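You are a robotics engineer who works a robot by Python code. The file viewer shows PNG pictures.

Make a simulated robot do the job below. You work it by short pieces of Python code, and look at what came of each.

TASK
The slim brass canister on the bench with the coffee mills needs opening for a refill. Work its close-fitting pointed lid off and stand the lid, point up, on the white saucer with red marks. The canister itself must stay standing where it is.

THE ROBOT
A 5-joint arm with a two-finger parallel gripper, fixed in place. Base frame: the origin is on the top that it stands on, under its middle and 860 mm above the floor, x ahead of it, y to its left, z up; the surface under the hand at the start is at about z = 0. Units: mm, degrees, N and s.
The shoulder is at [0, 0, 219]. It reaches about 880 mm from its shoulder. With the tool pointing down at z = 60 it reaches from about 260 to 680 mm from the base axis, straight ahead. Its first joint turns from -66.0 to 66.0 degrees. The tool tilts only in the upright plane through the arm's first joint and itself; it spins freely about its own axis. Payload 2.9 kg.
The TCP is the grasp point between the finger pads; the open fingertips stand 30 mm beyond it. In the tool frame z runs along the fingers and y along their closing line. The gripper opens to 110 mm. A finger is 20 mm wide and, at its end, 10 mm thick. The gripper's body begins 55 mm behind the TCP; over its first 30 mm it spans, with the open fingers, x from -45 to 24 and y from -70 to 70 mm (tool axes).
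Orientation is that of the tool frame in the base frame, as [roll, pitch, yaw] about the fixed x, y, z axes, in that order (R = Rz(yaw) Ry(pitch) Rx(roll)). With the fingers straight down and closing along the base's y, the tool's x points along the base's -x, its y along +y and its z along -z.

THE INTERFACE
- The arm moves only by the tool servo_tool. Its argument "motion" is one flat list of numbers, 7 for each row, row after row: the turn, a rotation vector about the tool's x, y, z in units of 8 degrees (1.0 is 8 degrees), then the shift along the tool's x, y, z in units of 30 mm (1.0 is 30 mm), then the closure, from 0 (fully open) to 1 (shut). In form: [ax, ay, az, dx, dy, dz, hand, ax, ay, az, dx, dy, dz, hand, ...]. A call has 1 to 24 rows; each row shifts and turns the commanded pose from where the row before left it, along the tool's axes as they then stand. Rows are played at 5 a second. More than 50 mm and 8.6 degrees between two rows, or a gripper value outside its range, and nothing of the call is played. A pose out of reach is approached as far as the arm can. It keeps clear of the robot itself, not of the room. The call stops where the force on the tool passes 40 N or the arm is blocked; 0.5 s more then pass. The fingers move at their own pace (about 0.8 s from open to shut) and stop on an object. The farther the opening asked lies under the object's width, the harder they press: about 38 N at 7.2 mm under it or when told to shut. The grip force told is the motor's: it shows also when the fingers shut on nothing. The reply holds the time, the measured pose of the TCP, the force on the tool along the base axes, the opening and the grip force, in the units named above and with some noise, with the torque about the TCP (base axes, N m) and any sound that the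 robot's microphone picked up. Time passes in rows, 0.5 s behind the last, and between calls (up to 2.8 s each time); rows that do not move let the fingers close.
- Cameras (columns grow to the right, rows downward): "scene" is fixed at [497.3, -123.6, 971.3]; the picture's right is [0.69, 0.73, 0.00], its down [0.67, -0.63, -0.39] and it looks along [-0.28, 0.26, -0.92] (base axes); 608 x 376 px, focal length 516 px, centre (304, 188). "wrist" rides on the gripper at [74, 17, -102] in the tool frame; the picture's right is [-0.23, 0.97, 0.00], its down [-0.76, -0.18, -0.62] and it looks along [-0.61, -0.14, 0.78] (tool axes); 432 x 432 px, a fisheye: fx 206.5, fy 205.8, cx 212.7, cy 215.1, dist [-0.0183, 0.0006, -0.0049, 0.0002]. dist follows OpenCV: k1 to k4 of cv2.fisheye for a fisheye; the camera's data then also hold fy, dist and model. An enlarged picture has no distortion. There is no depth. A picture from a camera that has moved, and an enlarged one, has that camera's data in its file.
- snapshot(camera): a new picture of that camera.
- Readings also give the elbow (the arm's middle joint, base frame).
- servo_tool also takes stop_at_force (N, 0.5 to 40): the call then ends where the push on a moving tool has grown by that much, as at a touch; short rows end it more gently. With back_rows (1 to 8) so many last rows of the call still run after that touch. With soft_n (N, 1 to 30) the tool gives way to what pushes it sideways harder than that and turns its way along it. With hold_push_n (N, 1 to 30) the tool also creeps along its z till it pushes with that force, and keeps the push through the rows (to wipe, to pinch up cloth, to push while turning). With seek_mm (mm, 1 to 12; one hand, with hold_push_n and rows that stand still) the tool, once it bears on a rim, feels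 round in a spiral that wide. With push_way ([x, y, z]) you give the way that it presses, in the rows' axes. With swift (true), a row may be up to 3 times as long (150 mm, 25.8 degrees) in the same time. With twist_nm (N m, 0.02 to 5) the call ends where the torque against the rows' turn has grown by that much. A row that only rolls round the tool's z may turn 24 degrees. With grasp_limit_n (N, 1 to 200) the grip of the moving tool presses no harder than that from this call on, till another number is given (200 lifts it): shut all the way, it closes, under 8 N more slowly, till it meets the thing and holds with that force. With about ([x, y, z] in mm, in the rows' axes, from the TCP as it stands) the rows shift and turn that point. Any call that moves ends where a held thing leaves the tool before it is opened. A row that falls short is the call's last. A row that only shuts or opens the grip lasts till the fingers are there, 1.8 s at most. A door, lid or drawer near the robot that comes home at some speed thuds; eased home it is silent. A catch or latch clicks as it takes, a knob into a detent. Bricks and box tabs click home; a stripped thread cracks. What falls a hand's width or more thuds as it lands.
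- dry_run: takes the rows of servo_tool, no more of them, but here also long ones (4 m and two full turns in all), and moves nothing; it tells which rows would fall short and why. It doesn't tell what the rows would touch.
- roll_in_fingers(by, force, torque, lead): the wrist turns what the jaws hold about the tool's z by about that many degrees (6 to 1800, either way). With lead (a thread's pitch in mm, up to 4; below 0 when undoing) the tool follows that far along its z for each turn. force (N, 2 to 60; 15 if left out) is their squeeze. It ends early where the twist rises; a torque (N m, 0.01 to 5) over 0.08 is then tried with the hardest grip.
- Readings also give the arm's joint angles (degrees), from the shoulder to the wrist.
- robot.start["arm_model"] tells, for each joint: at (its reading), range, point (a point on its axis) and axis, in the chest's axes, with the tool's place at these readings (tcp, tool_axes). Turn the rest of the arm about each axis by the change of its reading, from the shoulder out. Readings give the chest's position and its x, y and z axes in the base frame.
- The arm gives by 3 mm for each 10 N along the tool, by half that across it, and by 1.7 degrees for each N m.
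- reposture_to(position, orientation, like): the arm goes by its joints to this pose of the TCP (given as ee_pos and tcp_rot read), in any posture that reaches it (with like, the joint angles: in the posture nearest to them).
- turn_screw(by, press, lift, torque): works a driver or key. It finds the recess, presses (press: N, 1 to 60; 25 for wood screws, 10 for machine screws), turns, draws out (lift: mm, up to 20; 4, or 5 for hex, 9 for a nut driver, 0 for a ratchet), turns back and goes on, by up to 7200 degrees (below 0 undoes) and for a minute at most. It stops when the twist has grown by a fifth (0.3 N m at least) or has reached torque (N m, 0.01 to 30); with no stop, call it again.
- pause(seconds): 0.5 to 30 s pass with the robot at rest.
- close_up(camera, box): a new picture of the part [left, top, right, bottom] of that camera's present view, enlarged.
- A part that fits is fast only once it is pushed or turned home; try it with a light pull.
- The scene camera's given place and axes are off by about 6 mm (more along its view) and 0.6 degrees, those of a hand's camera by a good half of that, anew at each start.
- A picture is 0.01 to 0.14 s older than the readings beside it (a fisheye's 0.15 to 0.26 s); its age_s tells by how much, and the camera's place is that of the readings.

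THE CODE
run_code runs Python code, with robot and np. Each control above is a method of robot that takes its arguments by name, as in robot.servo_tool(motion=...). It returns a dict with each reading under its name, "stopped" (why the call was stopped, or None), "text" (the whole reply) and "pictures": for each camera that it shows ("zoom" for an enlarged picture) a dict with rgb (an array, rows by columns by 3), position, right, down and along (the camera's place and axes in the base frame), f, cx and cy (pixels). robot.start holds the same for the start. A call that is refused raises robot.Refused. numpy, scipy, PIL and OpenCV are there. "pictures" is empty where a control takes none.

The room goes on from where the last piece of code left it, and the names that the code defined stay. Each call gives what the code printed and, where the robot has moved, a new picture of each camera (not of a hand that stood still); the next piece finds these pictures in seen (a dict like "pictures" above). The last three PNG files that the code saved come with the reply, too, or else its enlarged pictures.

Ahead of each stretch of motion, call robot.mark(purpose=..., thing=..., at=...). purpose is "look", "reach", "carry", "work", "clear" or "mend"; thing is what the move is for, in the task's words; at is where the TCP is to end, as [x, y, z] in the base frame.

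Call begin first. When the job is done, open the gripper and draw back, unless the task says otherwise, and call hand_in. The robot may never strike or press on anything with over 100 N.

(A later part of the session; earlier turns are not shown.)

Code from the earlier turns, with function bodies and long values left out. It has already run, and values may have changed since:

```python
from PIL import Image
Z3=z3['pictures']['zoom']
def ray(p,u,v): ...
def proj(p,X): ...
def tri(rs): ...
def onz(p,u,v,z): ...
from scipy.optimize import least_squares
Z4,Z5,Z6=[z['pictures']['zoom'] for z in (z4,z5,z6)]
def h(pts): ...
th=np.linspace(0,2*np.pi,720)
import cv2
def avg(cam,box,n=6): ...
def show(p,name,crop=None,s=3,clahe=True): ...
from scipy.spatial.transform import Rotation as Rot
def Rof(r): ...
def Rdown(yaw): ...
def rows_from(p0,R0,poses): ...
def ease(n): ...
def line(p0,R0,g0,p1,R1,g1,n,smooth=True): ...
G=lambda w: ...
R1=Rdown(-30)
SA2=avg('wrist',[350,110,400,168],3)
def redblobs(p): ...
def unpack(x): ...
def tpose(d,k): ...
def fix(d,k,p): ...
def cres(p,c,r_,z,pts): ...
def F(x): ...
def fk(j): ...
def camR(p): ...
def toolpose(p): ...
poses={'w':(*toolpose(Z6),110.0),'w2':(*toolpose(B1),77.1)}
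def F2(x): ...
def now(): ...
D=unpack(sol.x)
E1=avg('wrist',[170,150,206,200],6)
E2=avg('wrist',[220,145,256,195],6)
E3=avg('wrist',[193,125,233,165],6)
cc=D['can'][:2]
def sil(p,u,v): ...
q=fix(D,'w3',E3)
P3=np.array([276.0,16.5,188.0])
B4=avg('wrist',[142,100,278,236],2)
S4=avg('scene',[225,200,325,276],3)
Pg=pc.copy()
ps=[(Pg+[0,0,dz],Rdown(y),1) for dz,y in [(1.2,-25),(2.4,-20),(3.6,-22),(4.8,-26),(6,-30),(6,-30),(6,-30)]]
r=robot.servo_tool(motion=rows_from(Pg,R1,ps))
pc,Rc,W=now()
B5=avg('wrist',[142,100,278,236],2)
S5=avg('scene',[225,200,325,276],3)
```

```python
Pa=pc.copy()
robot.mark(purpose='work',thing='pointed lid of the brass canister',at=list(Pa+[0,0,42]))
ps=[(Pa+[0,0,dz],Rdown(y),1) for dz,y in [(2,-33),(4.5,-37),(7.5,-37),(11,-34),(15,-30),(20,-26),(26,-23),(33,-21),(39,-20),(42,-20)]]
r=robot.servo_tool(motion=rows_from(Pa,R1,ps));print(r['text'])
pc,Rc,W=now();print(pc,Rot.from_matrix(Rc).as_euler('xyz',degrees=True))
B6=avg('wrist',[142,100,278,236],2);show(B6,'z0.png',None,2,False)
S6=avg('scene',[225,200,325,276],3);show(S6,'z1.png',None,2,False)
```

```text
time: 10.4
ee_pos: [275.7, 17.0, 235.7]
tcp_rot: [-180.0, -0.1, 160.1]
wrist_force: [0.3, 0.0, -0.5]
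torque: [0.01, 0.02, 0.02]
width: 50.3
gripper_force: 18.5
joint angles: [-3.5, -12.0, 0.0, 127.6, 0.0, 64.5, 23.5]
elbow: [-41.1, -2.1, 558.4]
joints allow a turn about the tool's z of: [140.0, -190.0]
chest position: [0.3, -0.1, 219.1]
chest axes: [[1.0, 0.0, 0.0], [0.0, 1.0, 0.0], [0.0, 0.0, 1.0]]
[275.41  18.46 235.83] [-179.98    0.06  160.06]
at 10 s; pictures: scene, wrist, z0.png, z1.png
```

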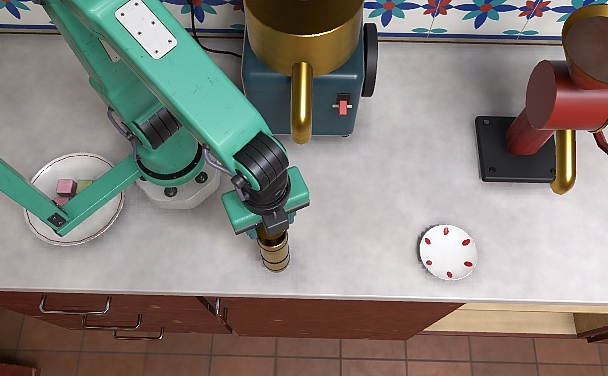

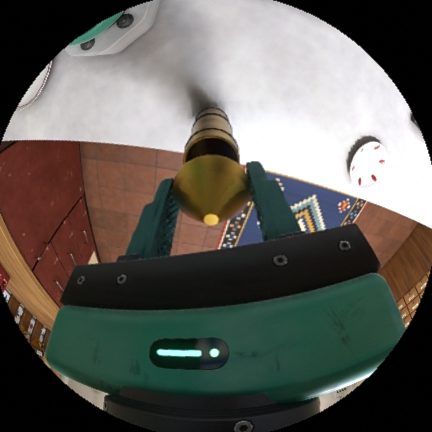

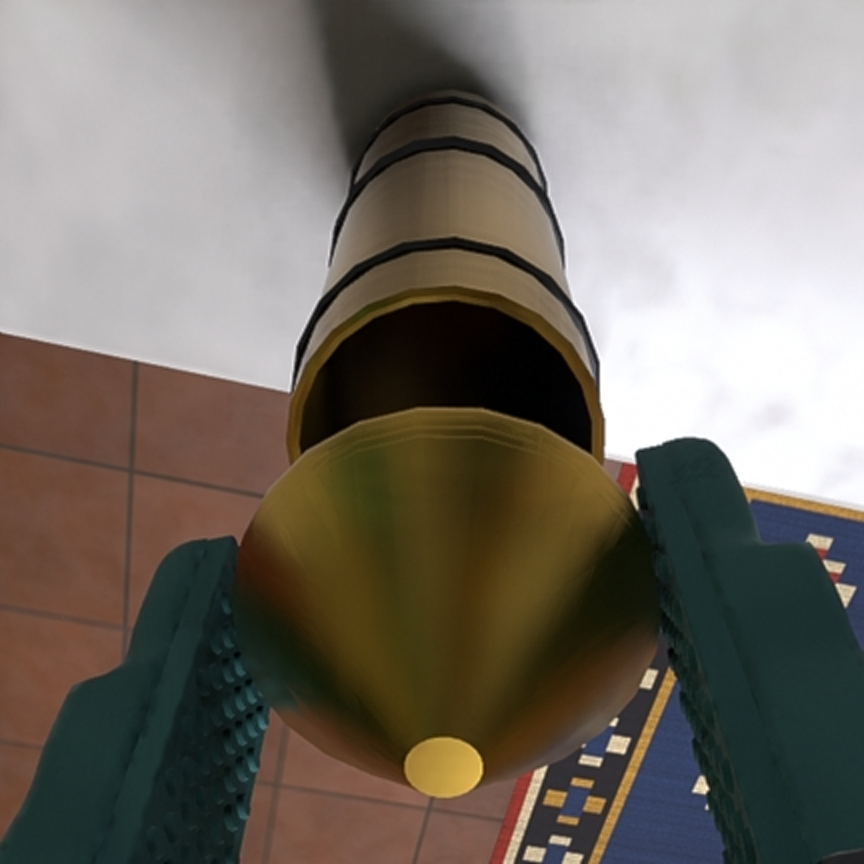

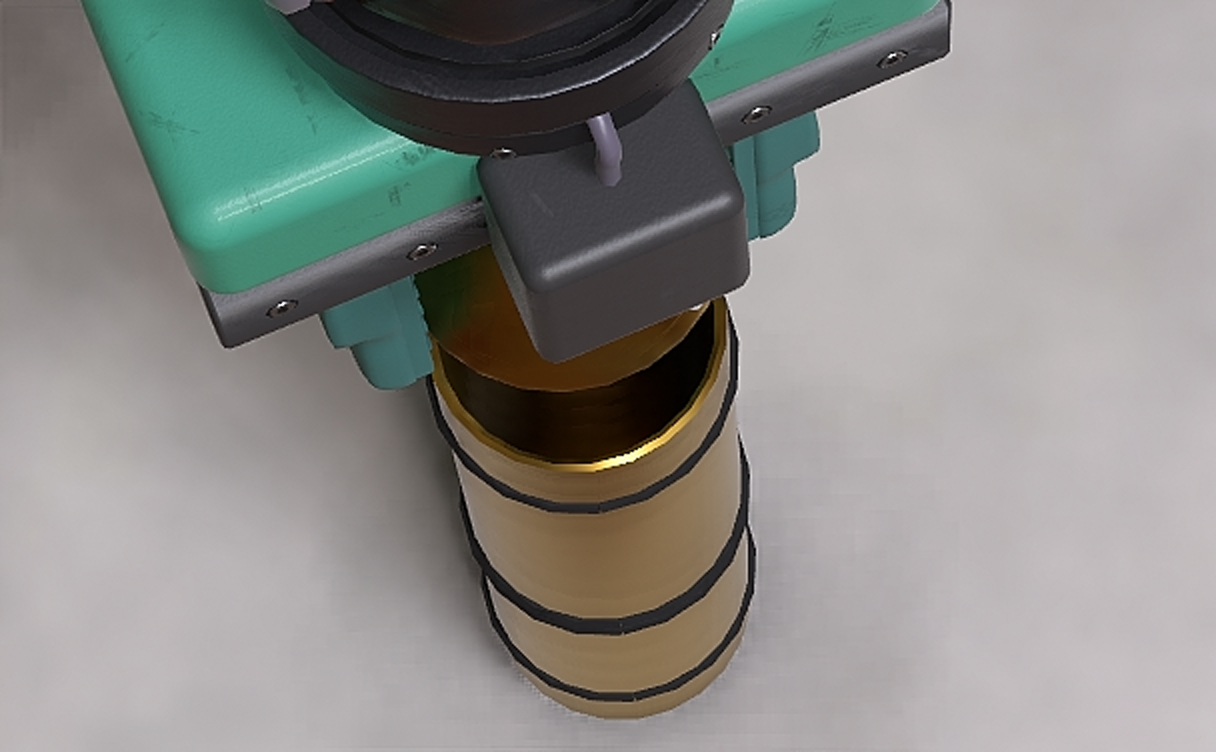

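```python
qs,q1,q2=fix(D,'s',Z3),fix(D,'w',Z4),fix(D,'w2',SA2)
sc=D['sau'][:2]
for a,b,c_ in [((287,113),(478,348),(414,359)),((288,74),(541,297),(508,289)),((359,154),(511,488),(477,448)),((366,235),(407,604),(368,600)),((404,245),(432,668),(437,620))]:
    X,e=tri([ray(qs,*a),ray(q1,*h(b)),ray(q2,*h(c_))]);print(np.linalg.norm(X[:2]-sc).round(1),X[2].round(1),np.round(e,1))
rim=[(qs,[(170,180),(425,200),(285,66),(310,311),(205,97),(385,283),(225,282),(388,112)]),(q1,h([(432,241),(611,400),(157,530),(330,703),(215,360),(560,291),(200,650),(570,565)])),(q2,h([(500,267),(615,350),(108,625),(215,724),(290,352),(450,625),(175,466),(560,510)]))]
s_=least_squares(lambda x:np.concatenate([cres(q,x[:2],x[2],x[3],u) for q,u in rim]),[493,264,55,15]);print(s_.x,np.std(s_.fun))
poses['w6']=(*toolpose(B6),50.3);D['pn']['w6']=np.zeros(6)
q=fix(D,'w6',B6)
lb=h([(280,477),(318,441),(363,417),(420,407),(480,408),(527,422),(575,446),(612,478)]);lt=h([(240,640),(275,708),(325,755),(385,781),(510,780),(565,757),(615,718),(645,672)]);tp=h([(404,767),(484,767),(444,737),(444,798)])
s_=least_squares(lambda x:np.concatenate([cres(q,x[:2],25.97,x[2],lb),cres(q,x[:2],25.97,x[3],lt),cres(q,x[:2],4.06,x[4],tp)]),[275,17,218,220,246]);print(s_.x,np.std(s_.fun))
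pp,RR,_=tpose(D,'w6');print([RR.T@(np.array([*s_.x[:2],z])-pp) for z in s_.x[2:]])
print('body inner',cres(q,cc,0,171,h([(440,301),(330,358),(545,338),(300,440),(591,440)])),'outer',cres(q,cc,0,171,h([(440,286),(286,440),(606,440)])))
del poses['w6']
S7=avg('scene',[250,215,298,250],5);show(S7,'z0.png',None,2,True)
B7=avg('wrist',[190,135,236,170],5);show(B7,'z1.png',None,2,True)
B8=avg('wrist',[343,135,393,192],5);a=B8['rgb'];Image.fromarray(np.clip((a-170)*3,0,255).astype(np.uint8)).resize((864,864),Image.BICUBIC).save('z2.png')
```

```text
35.8 4.0 [0.2 0.3 0.5]
50.7 16.0 [0.6 0.9 0.5]
35.6 6.2 [0.3 0.6 0.4]
35.9 6.9 [0.1 1.9 1.8]
50.8 14.7 [0.9 0.6 1.1]
[493.16 264.14  54.8   14.81] 0.41527789365474593
[277.42  17.17 212.37 218.9  245.62] 0.203844290703927
[array([-2.3 , -0.51, 23.46]), array([-2.31, -0.51, 16.93]), array([-2.33, -0.52, -9.79])]
body inner [23.98 22.32 24.54 21.51 24.04] outer [26.06 23.66 26.35]
at 10 s; pictures: z0.png, z1.png, z2.png
```

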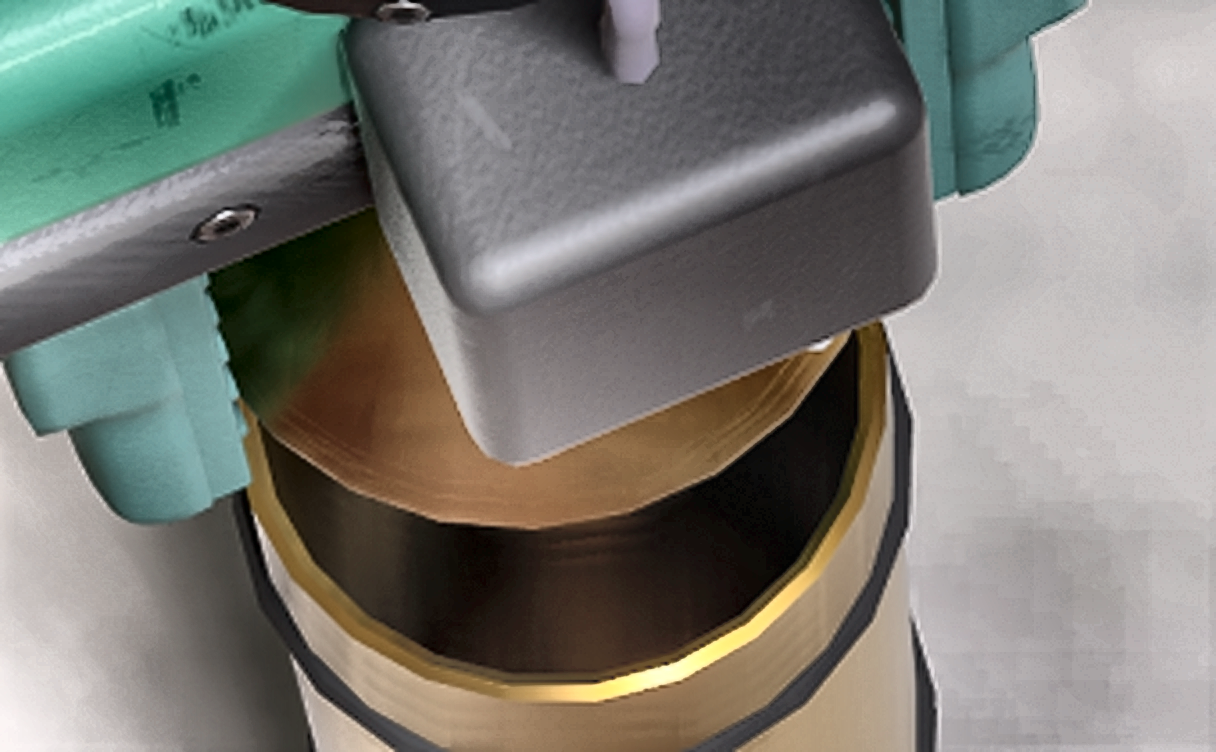

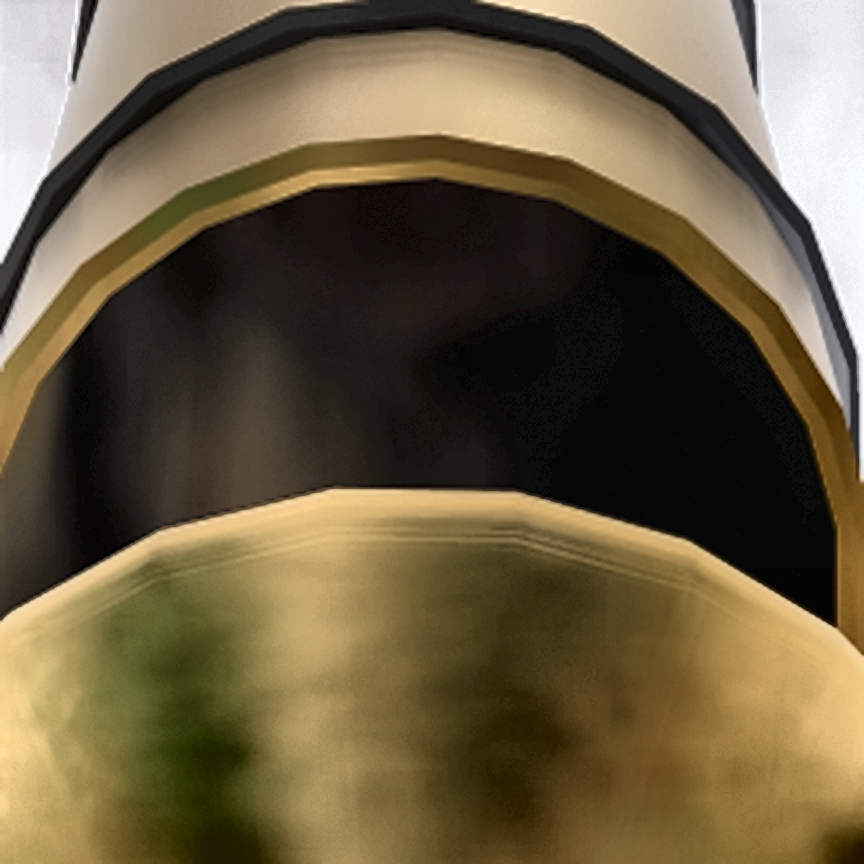

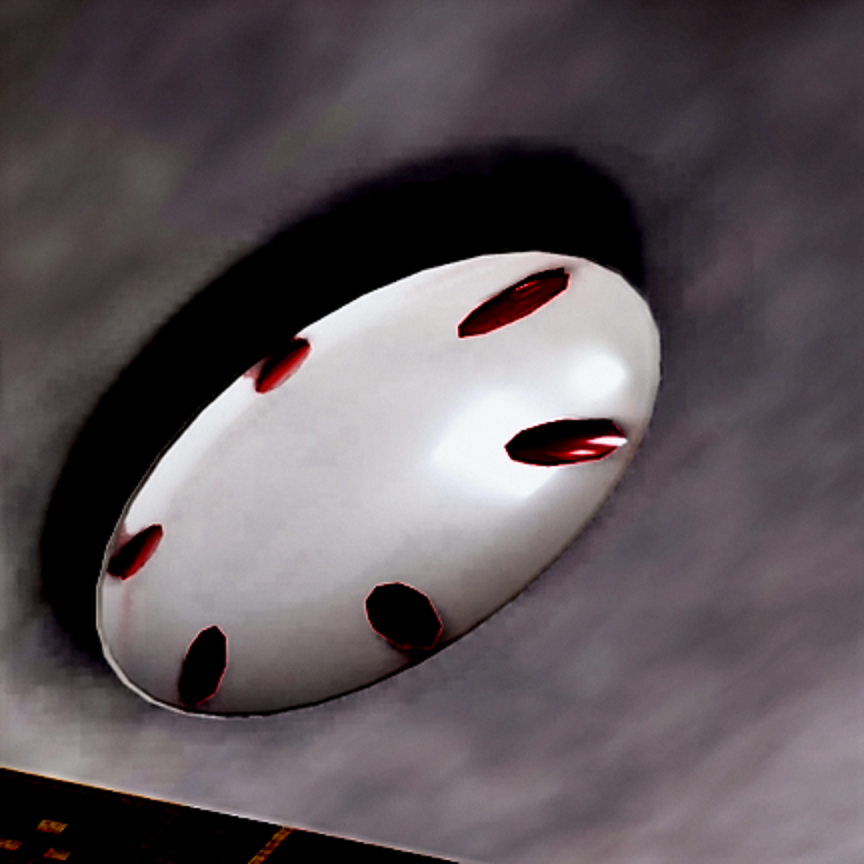

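```python
Pb=pc.copy();Rb=Rdown(-20);R4=Rdown(5)
P4=np.array([492.0,264.2,52.0])
n=16;ps=[]
for i in range(1,n+1):
    t=i/n
    s=(1-np.cos(np.pi*min(1,t/0.88)))/2
    u=(1-np.cos(np.pi*max(0,(t-0.22)/0.78)))/2
    ps.append((np.array([*(Pb[:2]+(P4[:2]-Pb[:2])*s),Pb[2]+(P4[2]-Pb[2])*u]),Rdown(-20+25*s),1))
m=rows_from(Pb,Rb,ps)
print(np.linalg.norm(np.array(m).reshape(-1,7)[:,3:6],axis=1)*30)
print([(round(np.linalg.norm(p[0][:2]-cc)),round(p[0][2]-30)) for p in ps])
dr=robot.dry_run(motion=m)['text'];print(dr)
if 'every row is in reach' in dr:
    robot.mark(purpose='carry',thing='pointed lid to the white saucer with red marks',at=list(P4))
    r=robot.servo_tool(motion=m);print(r['text'])
    pc,Rc,W=now();print(pc,Rot.from_matrix(Rc).as_euler('xyz',degrees=True))
    B9=avg('wrist',[122,85,298,261],2);show(B9,'z0.png',None,2,False)
    S9=avg('scene',[405,215,505,290],3);show(S9,'z1.png',None,2,False)
```

```text
[ 4.06 11.98 19.3  25.68 31.28 36.07 39.47 41.16 40.92 38.71 34.6  28.82 21.8  14.38  8.51  2.9 ]
[(6, 206), (17, 206), (37, 206), (62, 205), (93, 200), (127, 188), (164, 173), (200, 153), (234, 131), (265, 108), (292, 86), (311, 65), (324, 47), (329, 33), (329, 25), (329, 22)]
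every row is in reach
time: 13.9
ee_pos: [491.7, 262.9, 51.4]
tcp_rot: [179.9, 0.1, -174.9]
wrist_force: [0.6, -0.1, -0.4]
torque: [0.0, -0.02, -0.01]
width: 50.3
gripper_force: 18.7
joint angles: [-28.2, 46.3, 0.0, 80.3, 0.0, 53.2, 23.0]
elbow: [231.8, 126.1, 432.6]
joints allow a turn about the tool's z of: [150.0, -190.0]
chest position: [0.3, -0.1, 219.1]
chest axes: [[1.0, 0.0, 0.0], [0.0, 1.0, 0.0], [0.0, 0.0, 1.0]]
[491.12 263.19  53.53] [-179.98    0.28 -174.89]
at 14 s; pictures: scene, wrist, z0.png, z1.png
```

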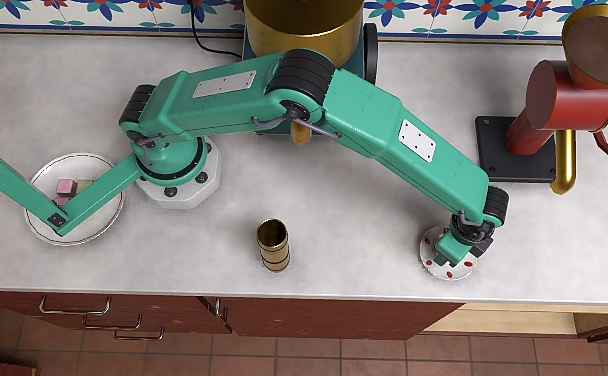

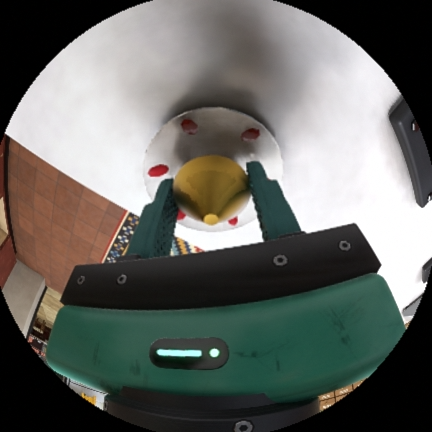

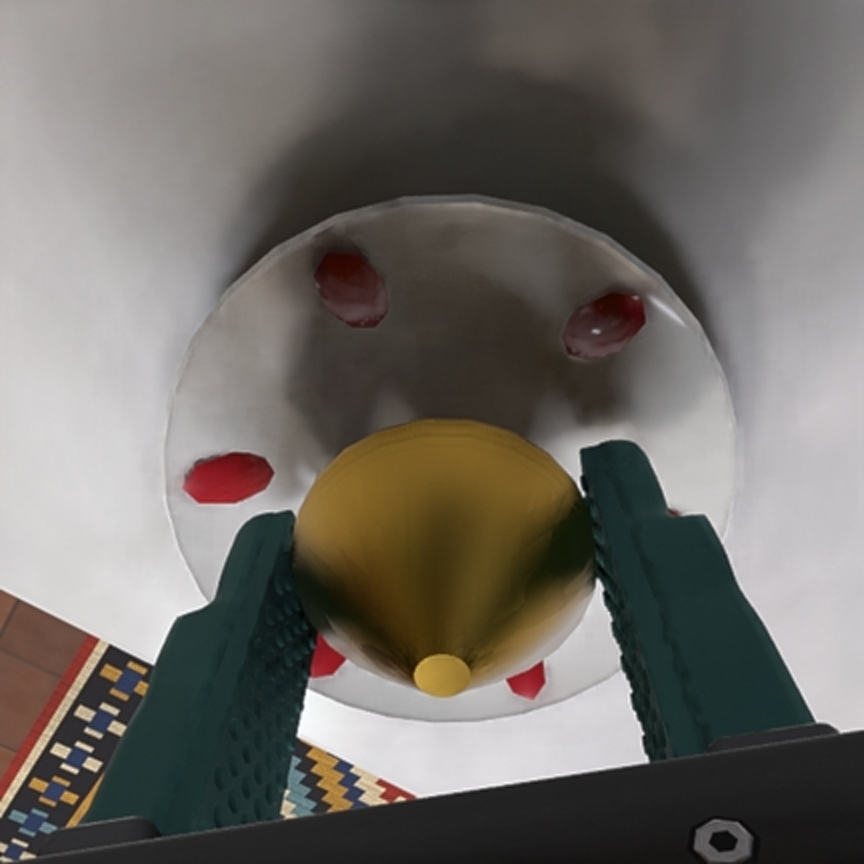

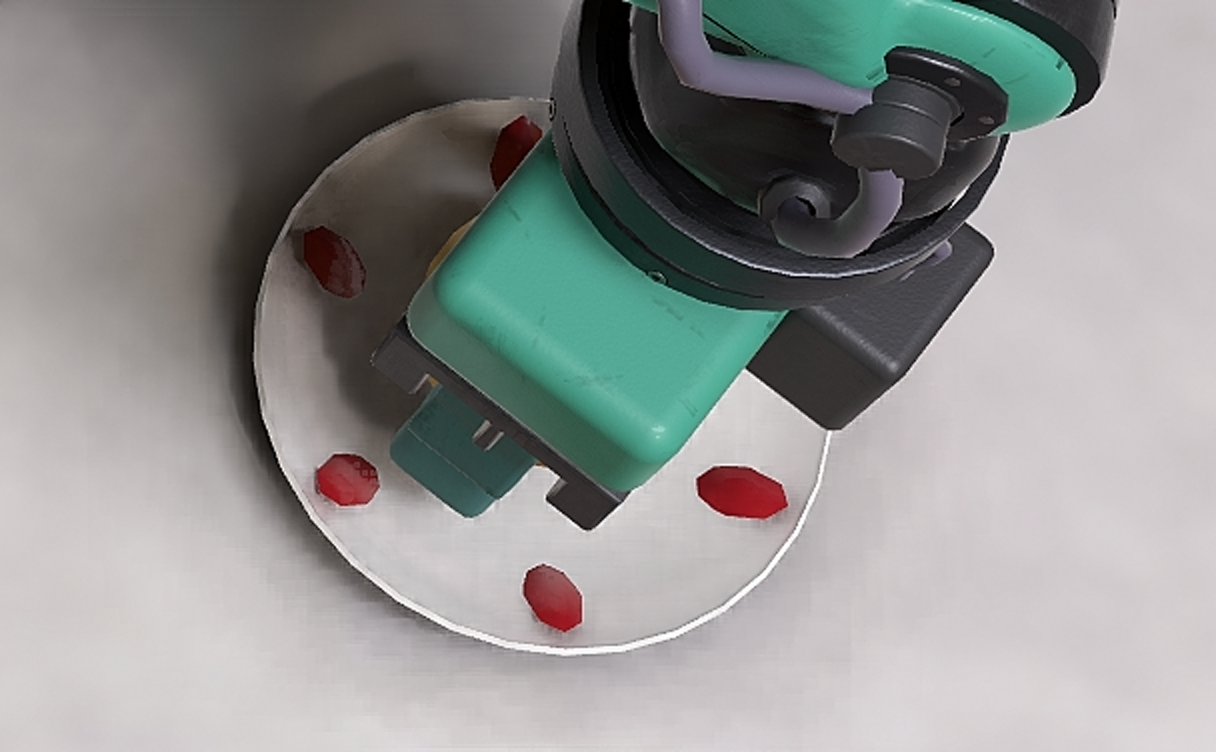

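```python
poses['w9']=(*toolpose(B9),50.3);D['pn']['w9']=np.zeros(6)
q=fix(D,'w9',B9)
u=h([(163,440),(180,362),(222,292),(290,235),(400,196),(470,194),(560,212),(660,272),(720,360),(738,440),(172,530),(200,592),(400,717),(480,720),(570,698)])
s_=least_squares(lambda x:cres(q,x[:2],54.8,x[2],u),[493,264,15]);print(s_.x,np.std(s_.fun))
tgt=(s_.x[:2]+np.array([493.1,264.1]))/2-[0.5,0]
print(tgt)
if np.linalg.norm(tgt-[493,264])<4:
    robot.mark(purpose='carry',thing='pointed lid to the white saucer with red marks',at=[tgt[0],tgt[1],34.0])
    ps=[(np.array([*tgt,z]),R4,1) for z in (49,45,42,40,38.5,37,36,35,34,33,32,31)]
    r=robot.servo_tool(motion=rows_from(pc,R4,ps),stop_at_force=2.5);print(r['text'])
    pc,Rc,W=now();print(pc,Rot.from_matrix(Rc).as_euler('xyz',degrees=True))
    B10=avg('wrist',[122,85,298,261],2);show(B10,'z0.png',None,2,False)
    S10=avg('scene',[405,215,505,290],3);show(S10,'z1.png',None,2,False)
```

```text
[493.77 264.    14.76] 0.16497513564300686
[492.94 264.05]
time: 15.5
ee_pos: [492.5, 264.0, 38.2]
tcp_rot: [179.9, 0.1, -174.9]
wrist_force: [-0.7, -0.3, 0.1]
torque: [-0.01, 0.02, 0.02]
width: 50.3
gripper_force: 17.7
joint angles: [-28.1, 48.0, 0.0, 79.8, 0.0, 52.0, 23.1]
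elbow: [242.6, 129.6, 426.9]
joints allow a turn about the tool's z of: [150.0, -190.0]
chest position: [0.3, -0.1, 219.1]
chest axes: [[1.0, 0.0, 0.0], [0.0, 1.0, 0.0], [0.0, 0.0, 1.0]]
stopped in row 6: the force on the tool changed by as much as was asked; the commanded pose now lies on the row's line, as far along as the tool got
[494.   265.2   38.99] [ 179.91    0.28 -174.88]
at 16 s; pictures: scene, wrist, z0.png, z1.png
```

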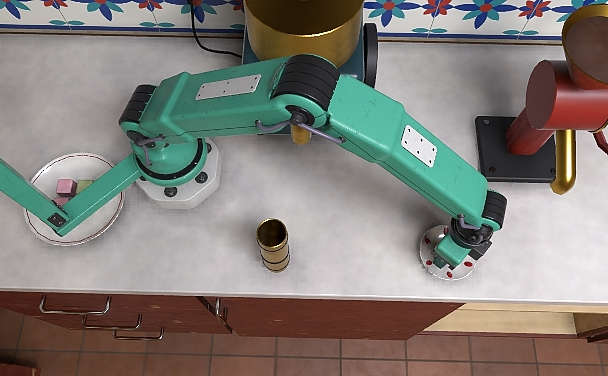

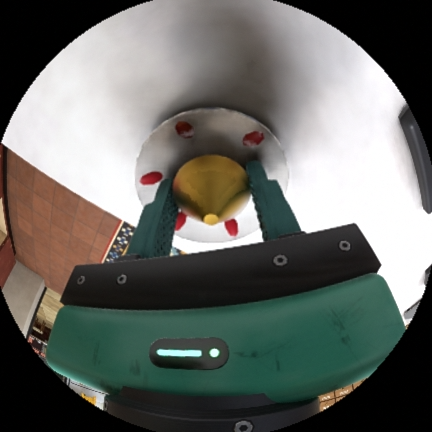

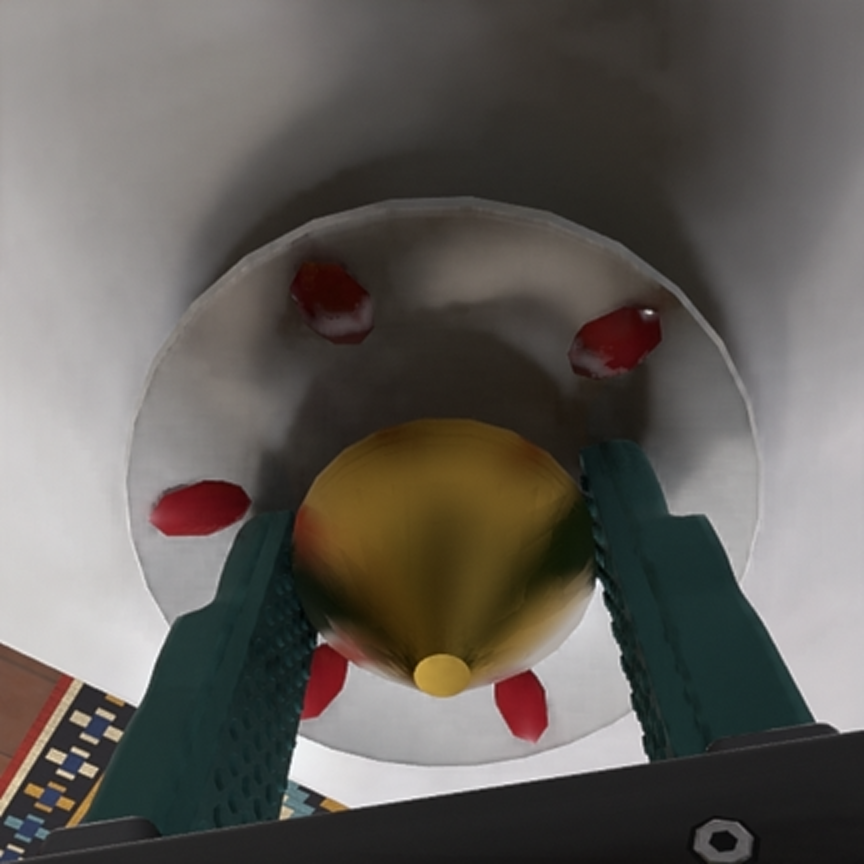

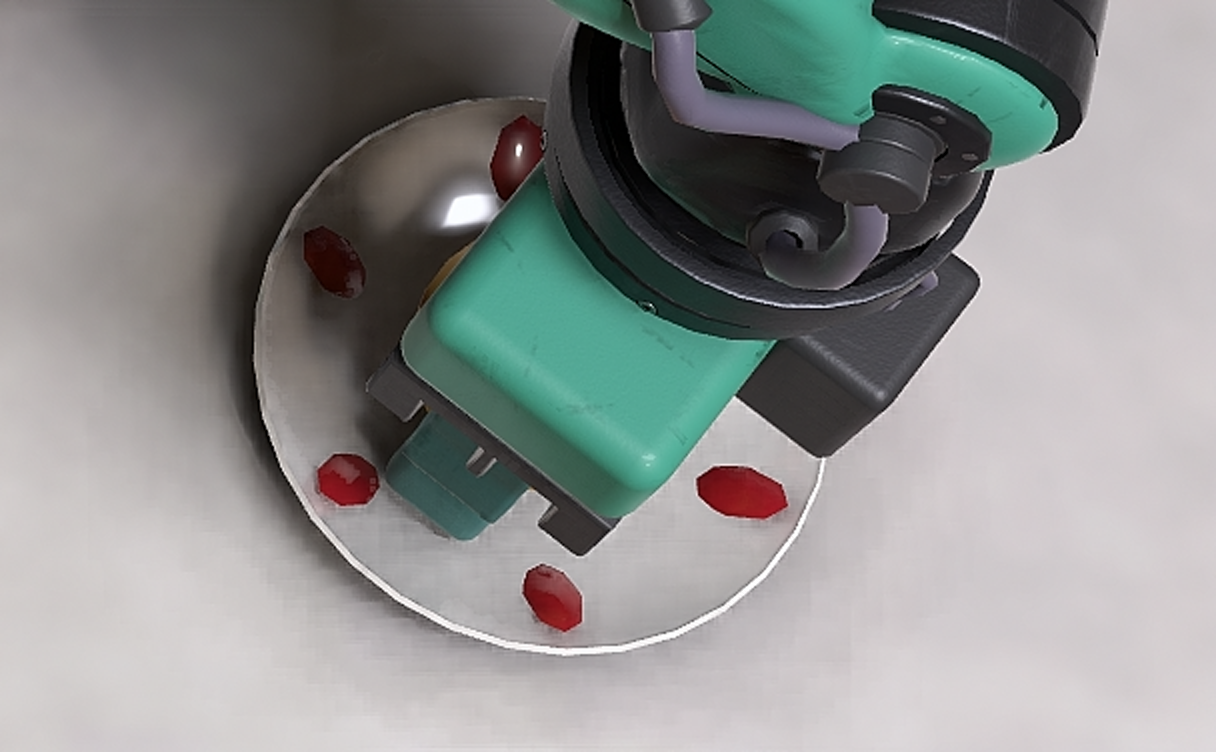

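```python
B11=avg('wrist',[160,118,260,198],10);S11=avg('scene',[424,232,464,272],8)
def stretch(p,name,lo,hi,s=2,crop=None):
    a=np.clip((p['rgb']-lo)/(hi-lo)*255,0,255).astype(np.uint8)
    if crop:a=a[crop[1]:crop[3],crop[0]:crop[2]]
    a=cv2.resize(a,None,fx=s,fy=s,interpolation=cv2.INTER_CUBIC);Image.fromarray(a).save(name);return a
a=stretch(B11,'z0.png',25,100);stretch(S11,'z1.png',0,220,3,[150,40,460,340])
poses['w10']=(*toolpose(B11),50.3);D['pn']['w10']=np.zeros(6);q=fix(D,'w10',B11)
a=a.copy()
for r_,z,col in[(26,19.5,(255,0,0)),(26,-11.5,(0,255,0)),(26,4,(0,0,255))]:
    P=proj(q,np.stack([pc[0]+1+r_*np.cos(th),pc[1]+r_*np.sin(th),np.full_like(th,z)],1))
    for x,y in (P[::8]+.5)*2: cv2.circle(a,(int(x),int(y)),1,col,-1)
Image.fromarray(a).save('z2.png')
```

```text
at 16 s; pictures: z0.png, z1.png, z2.png
```

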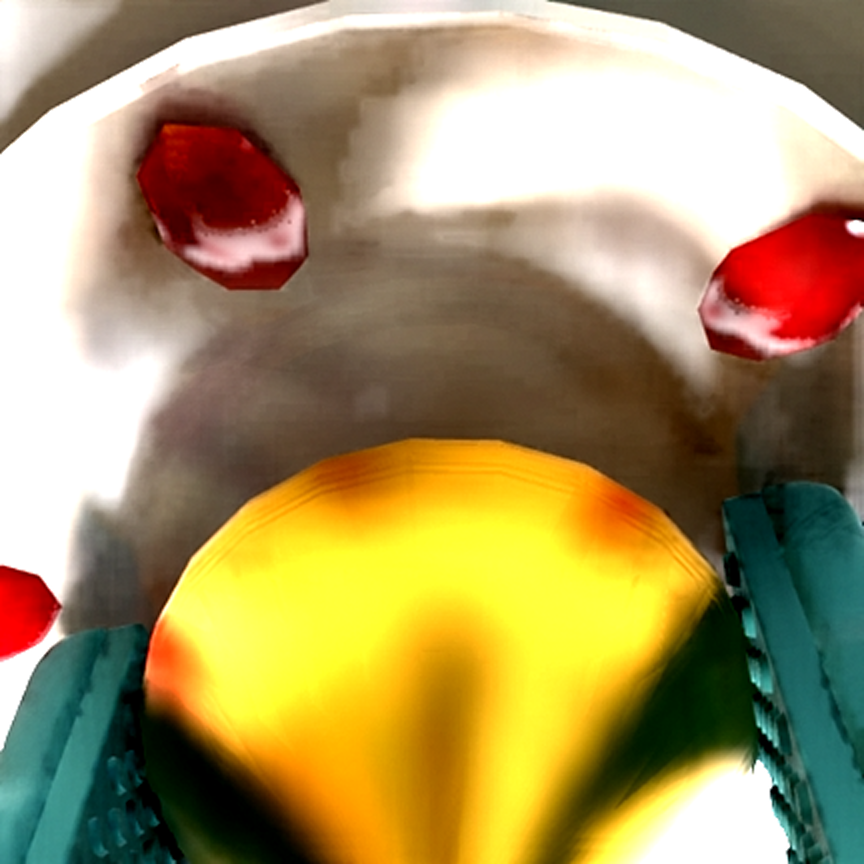

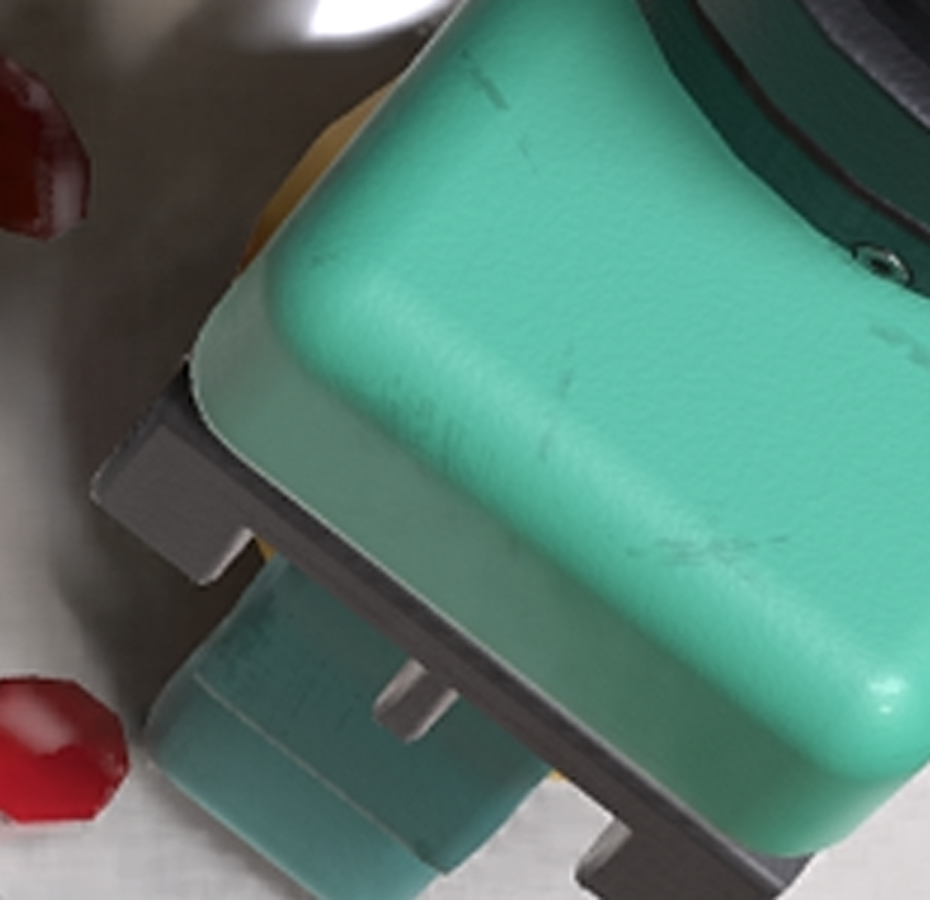

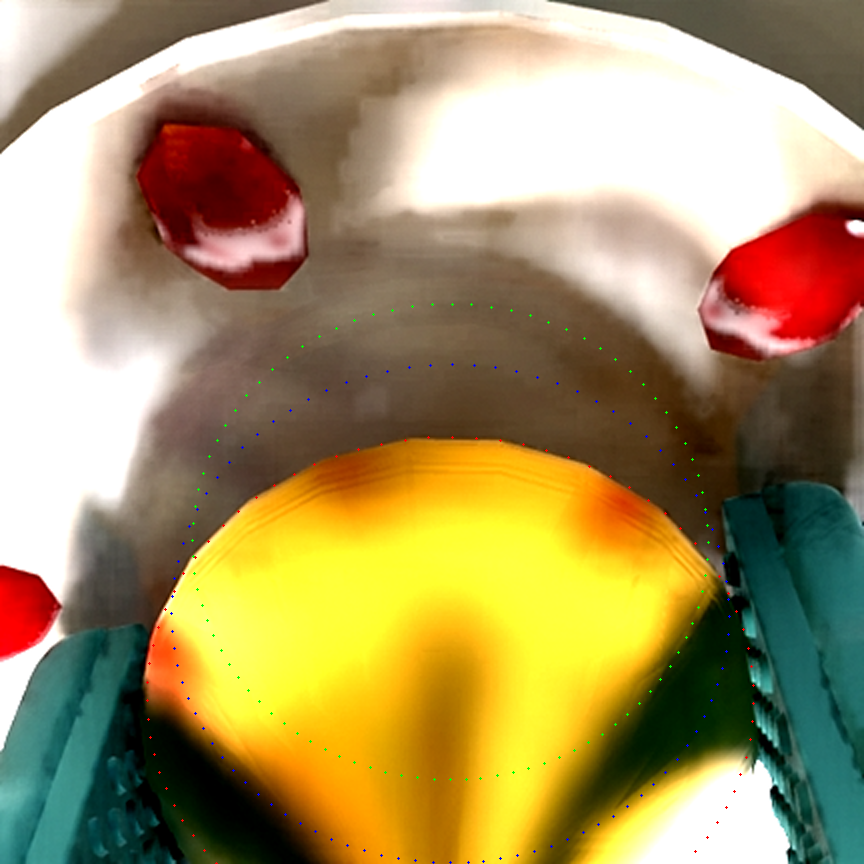

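```python
robot.mark(purpose='clear',thing='pointed lid on the white saucer',at=list(pc+[0,0,0.8]))
ps=[(pc+[0,0,dz],R4,G(56)) for dz in (0,0.4,0.8,0.8)]
r=robot.servo_tool(motion=rows_from(pc,R4,ps));print(r['text'])
pc,Rc,W=now();print(pc)
B12=avg('wrist',[122,85,298,261],2);show(B12,'z0.png',None,2,False)
```

```text
time: 16.7
ee_pos: [493.5, 263.8, 40.3]
tcp_rot: [179.9, 0.1, -174.9]
wrist_force: [-1.2, 1.0, 3.3]
torque: [0.0, 0.01, 0.02]
width: 56.2
gripper_force: 0.0
joint angles: [-28.2, 47.9, 0.0, 79.6, 0.0, 52.2, 23.1]
elbow: [242.6, 129.6, 426.9]
joints allow a turn about the tool's z of: [150.0, -190.0]
chest position: [0.3, -0.1, 219.1]
chest axes: [[1.0, 0.0, 0.0], [0.0, 1.0, 0.0], [0.0, 0.0, 1.0]]
[494.5  265.09  41.29]
at 17 s; pictures: scene, wrist, z0.png
```

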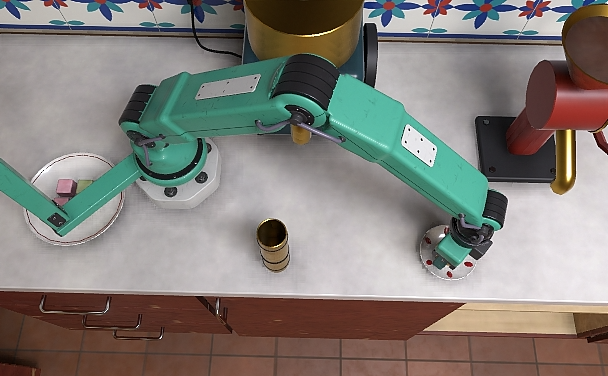

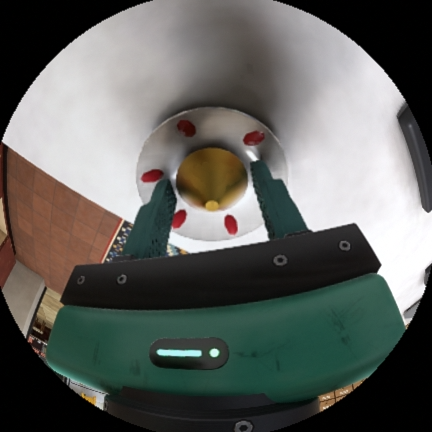

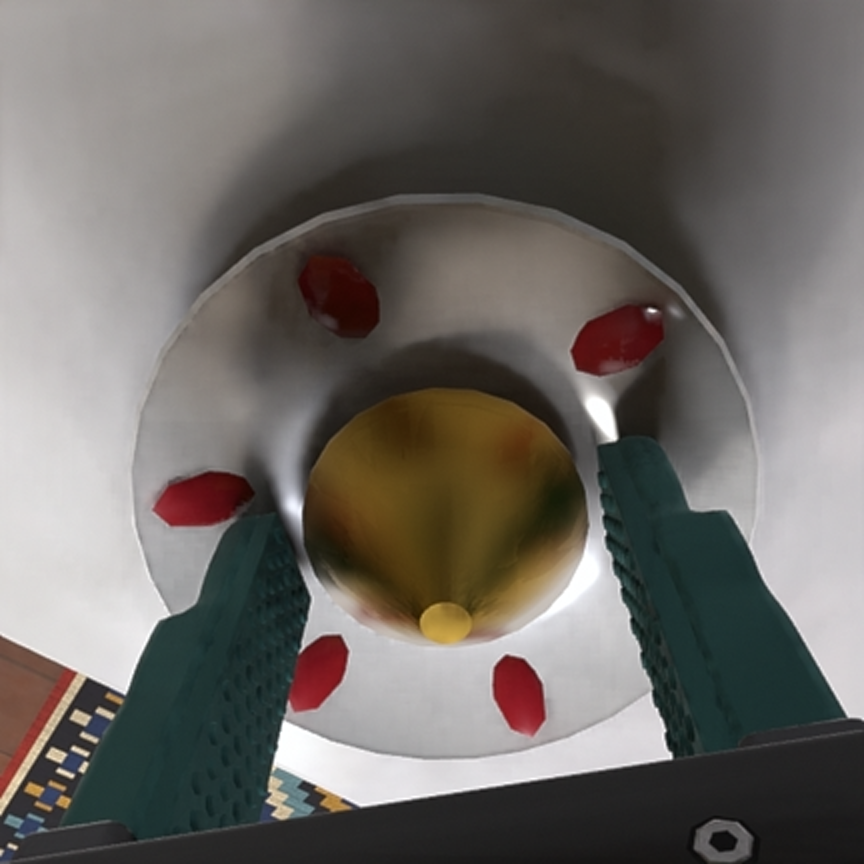

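```python
P5=pc+[0,0,125]
robot.mark(purpose='clear',thing='pointed lid on the white saucer',at=list(P5))
S_=ease(8)
ps=[(pc+(P5-pc)*s,R4,G(w)) for s,w in zip(S_,(56,56,62,74,88,100,110,110))]
r=robot.servo_tool(motion=rows_from(pc,R4,ps));print(r['text'])
B13=avg('wrist',[160,80,265,185],2);show(B13,'z0.png',None,2,False)
S13=avg('scene',[405,215,505,290],3);show(S13,'z1.png',None,2,False)
S14=avg('scene',[243,213,303,277],3);show(S14,'z2.png',None,2,False)
poses['w12']=(*toolpose(B12),56);D['pn']['w12']=np.zeros(6);q=fix(D,'w12',B12)
u=h([(303,515),(588,515),(445,387),(345,421),(550,425),(340,598),(545,605)])
s_=least_squares(lambda x:cres(q,x[:2],26.3,x[2],u),[493,264,12]);print(s_.x,np.std(s_.fun))
```

```text
time: 18.7
ee_pos: [492.5, 264.2, 164.5]
tcp_rot: [180.0, 0.0, -174.9]
wrist_force: [-0.5, -0.3, -1.1]
torque: [0.02, 0.0, 0.0]
width: 110.0
gripper_force: 0.0
joint angles: [-28.3, 38.3, 0.0, 74.0, 0.0, 67.6, 23.2]
elbow: [205.9, 108.5, 468.0]
joints allow a turn about the tool's z of: [150.0, -190.0]
chest position: [0.3, -0.1, 219.1]
chest axes: [[1.0, 0.0, 0.0], [0.0, 1.0, 0.0], [0.0, 0.0, 1.0]]
[495.17 265.37  10.29] 0.14323559408104913
at 19 s; pictures: scene, wrist, z0.png, z1.png, z2.png
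```

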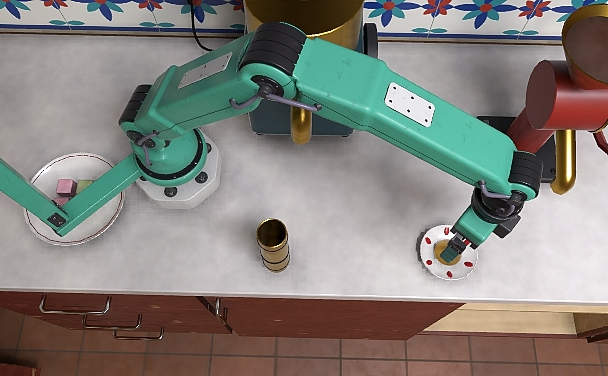

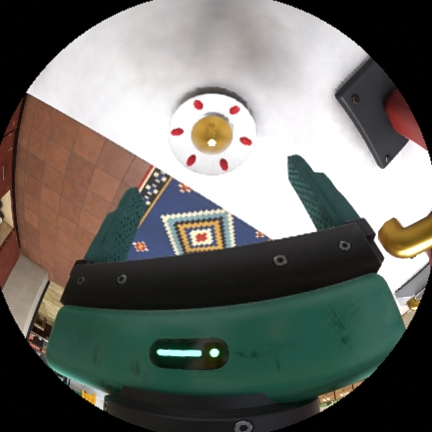

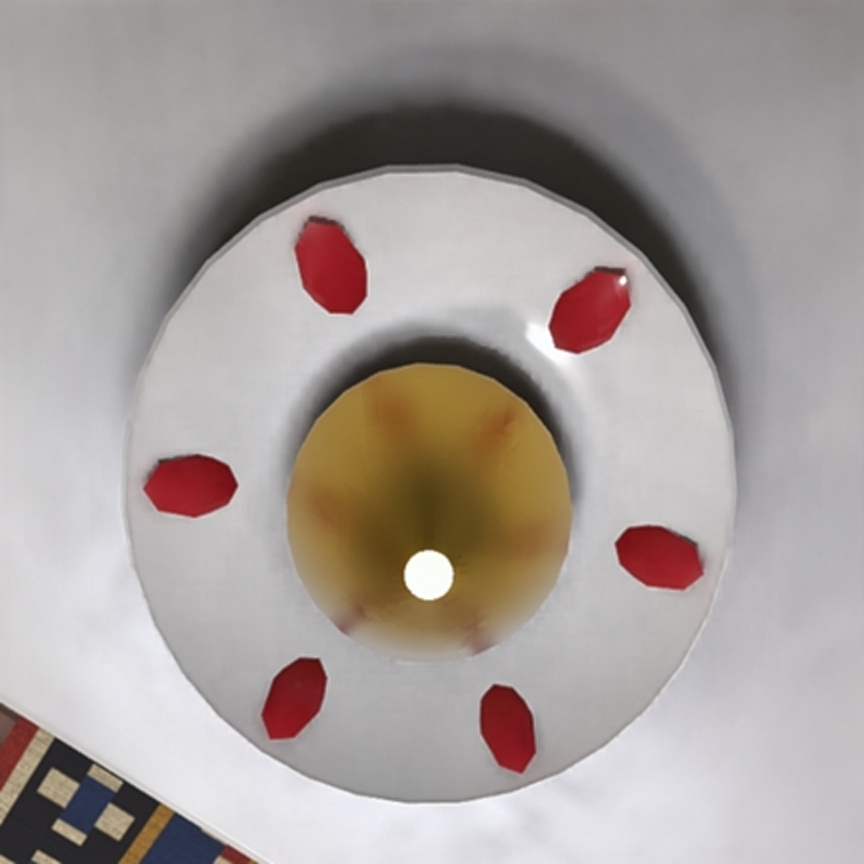

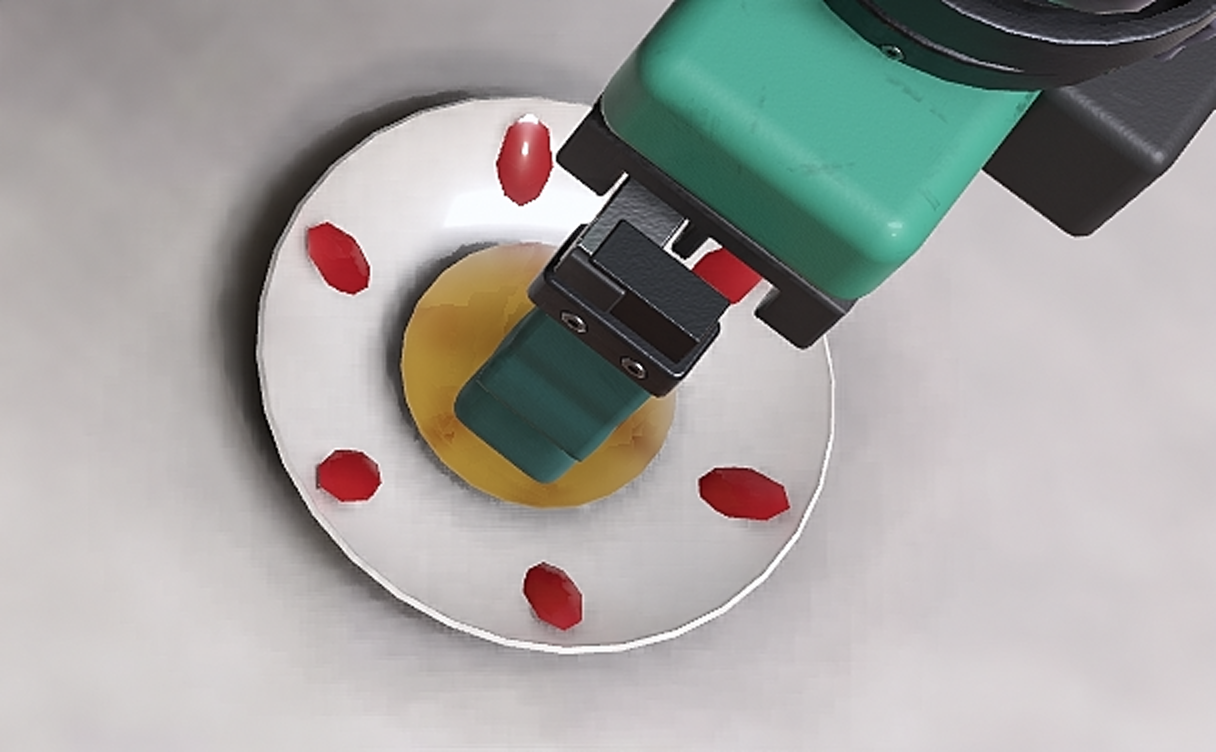

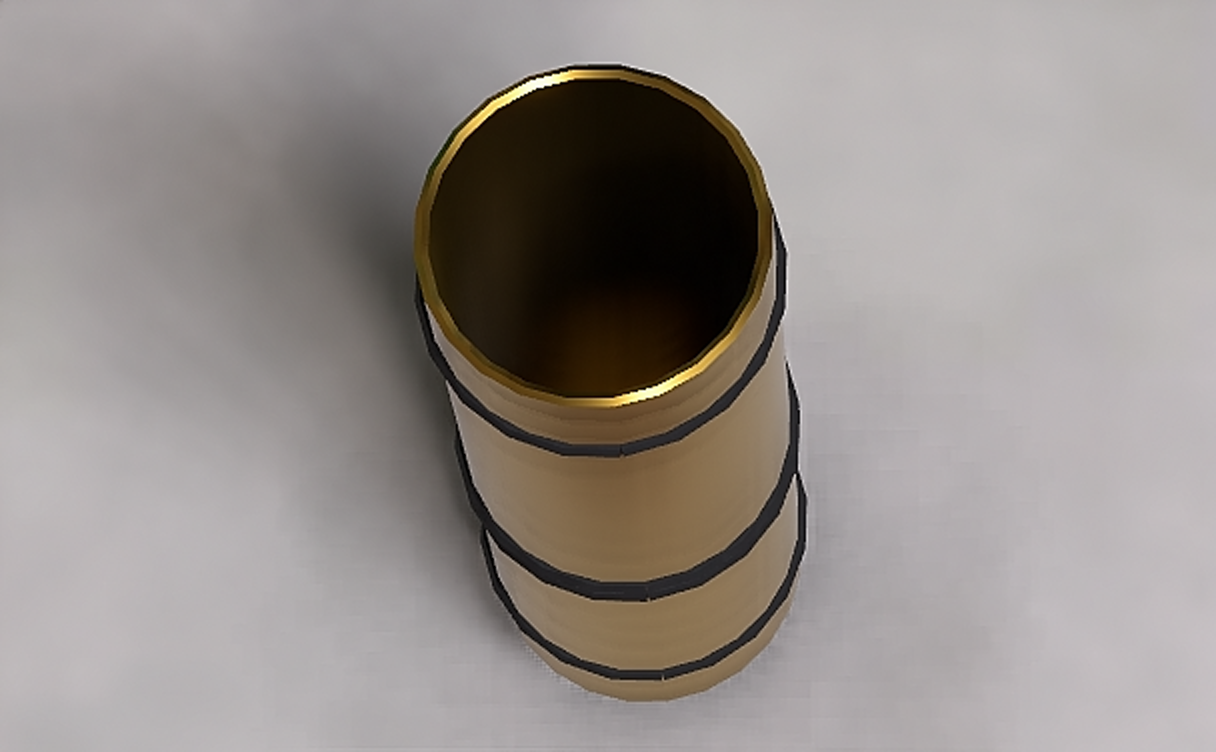

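Request:
hand_in()

```text
Handed in.
```

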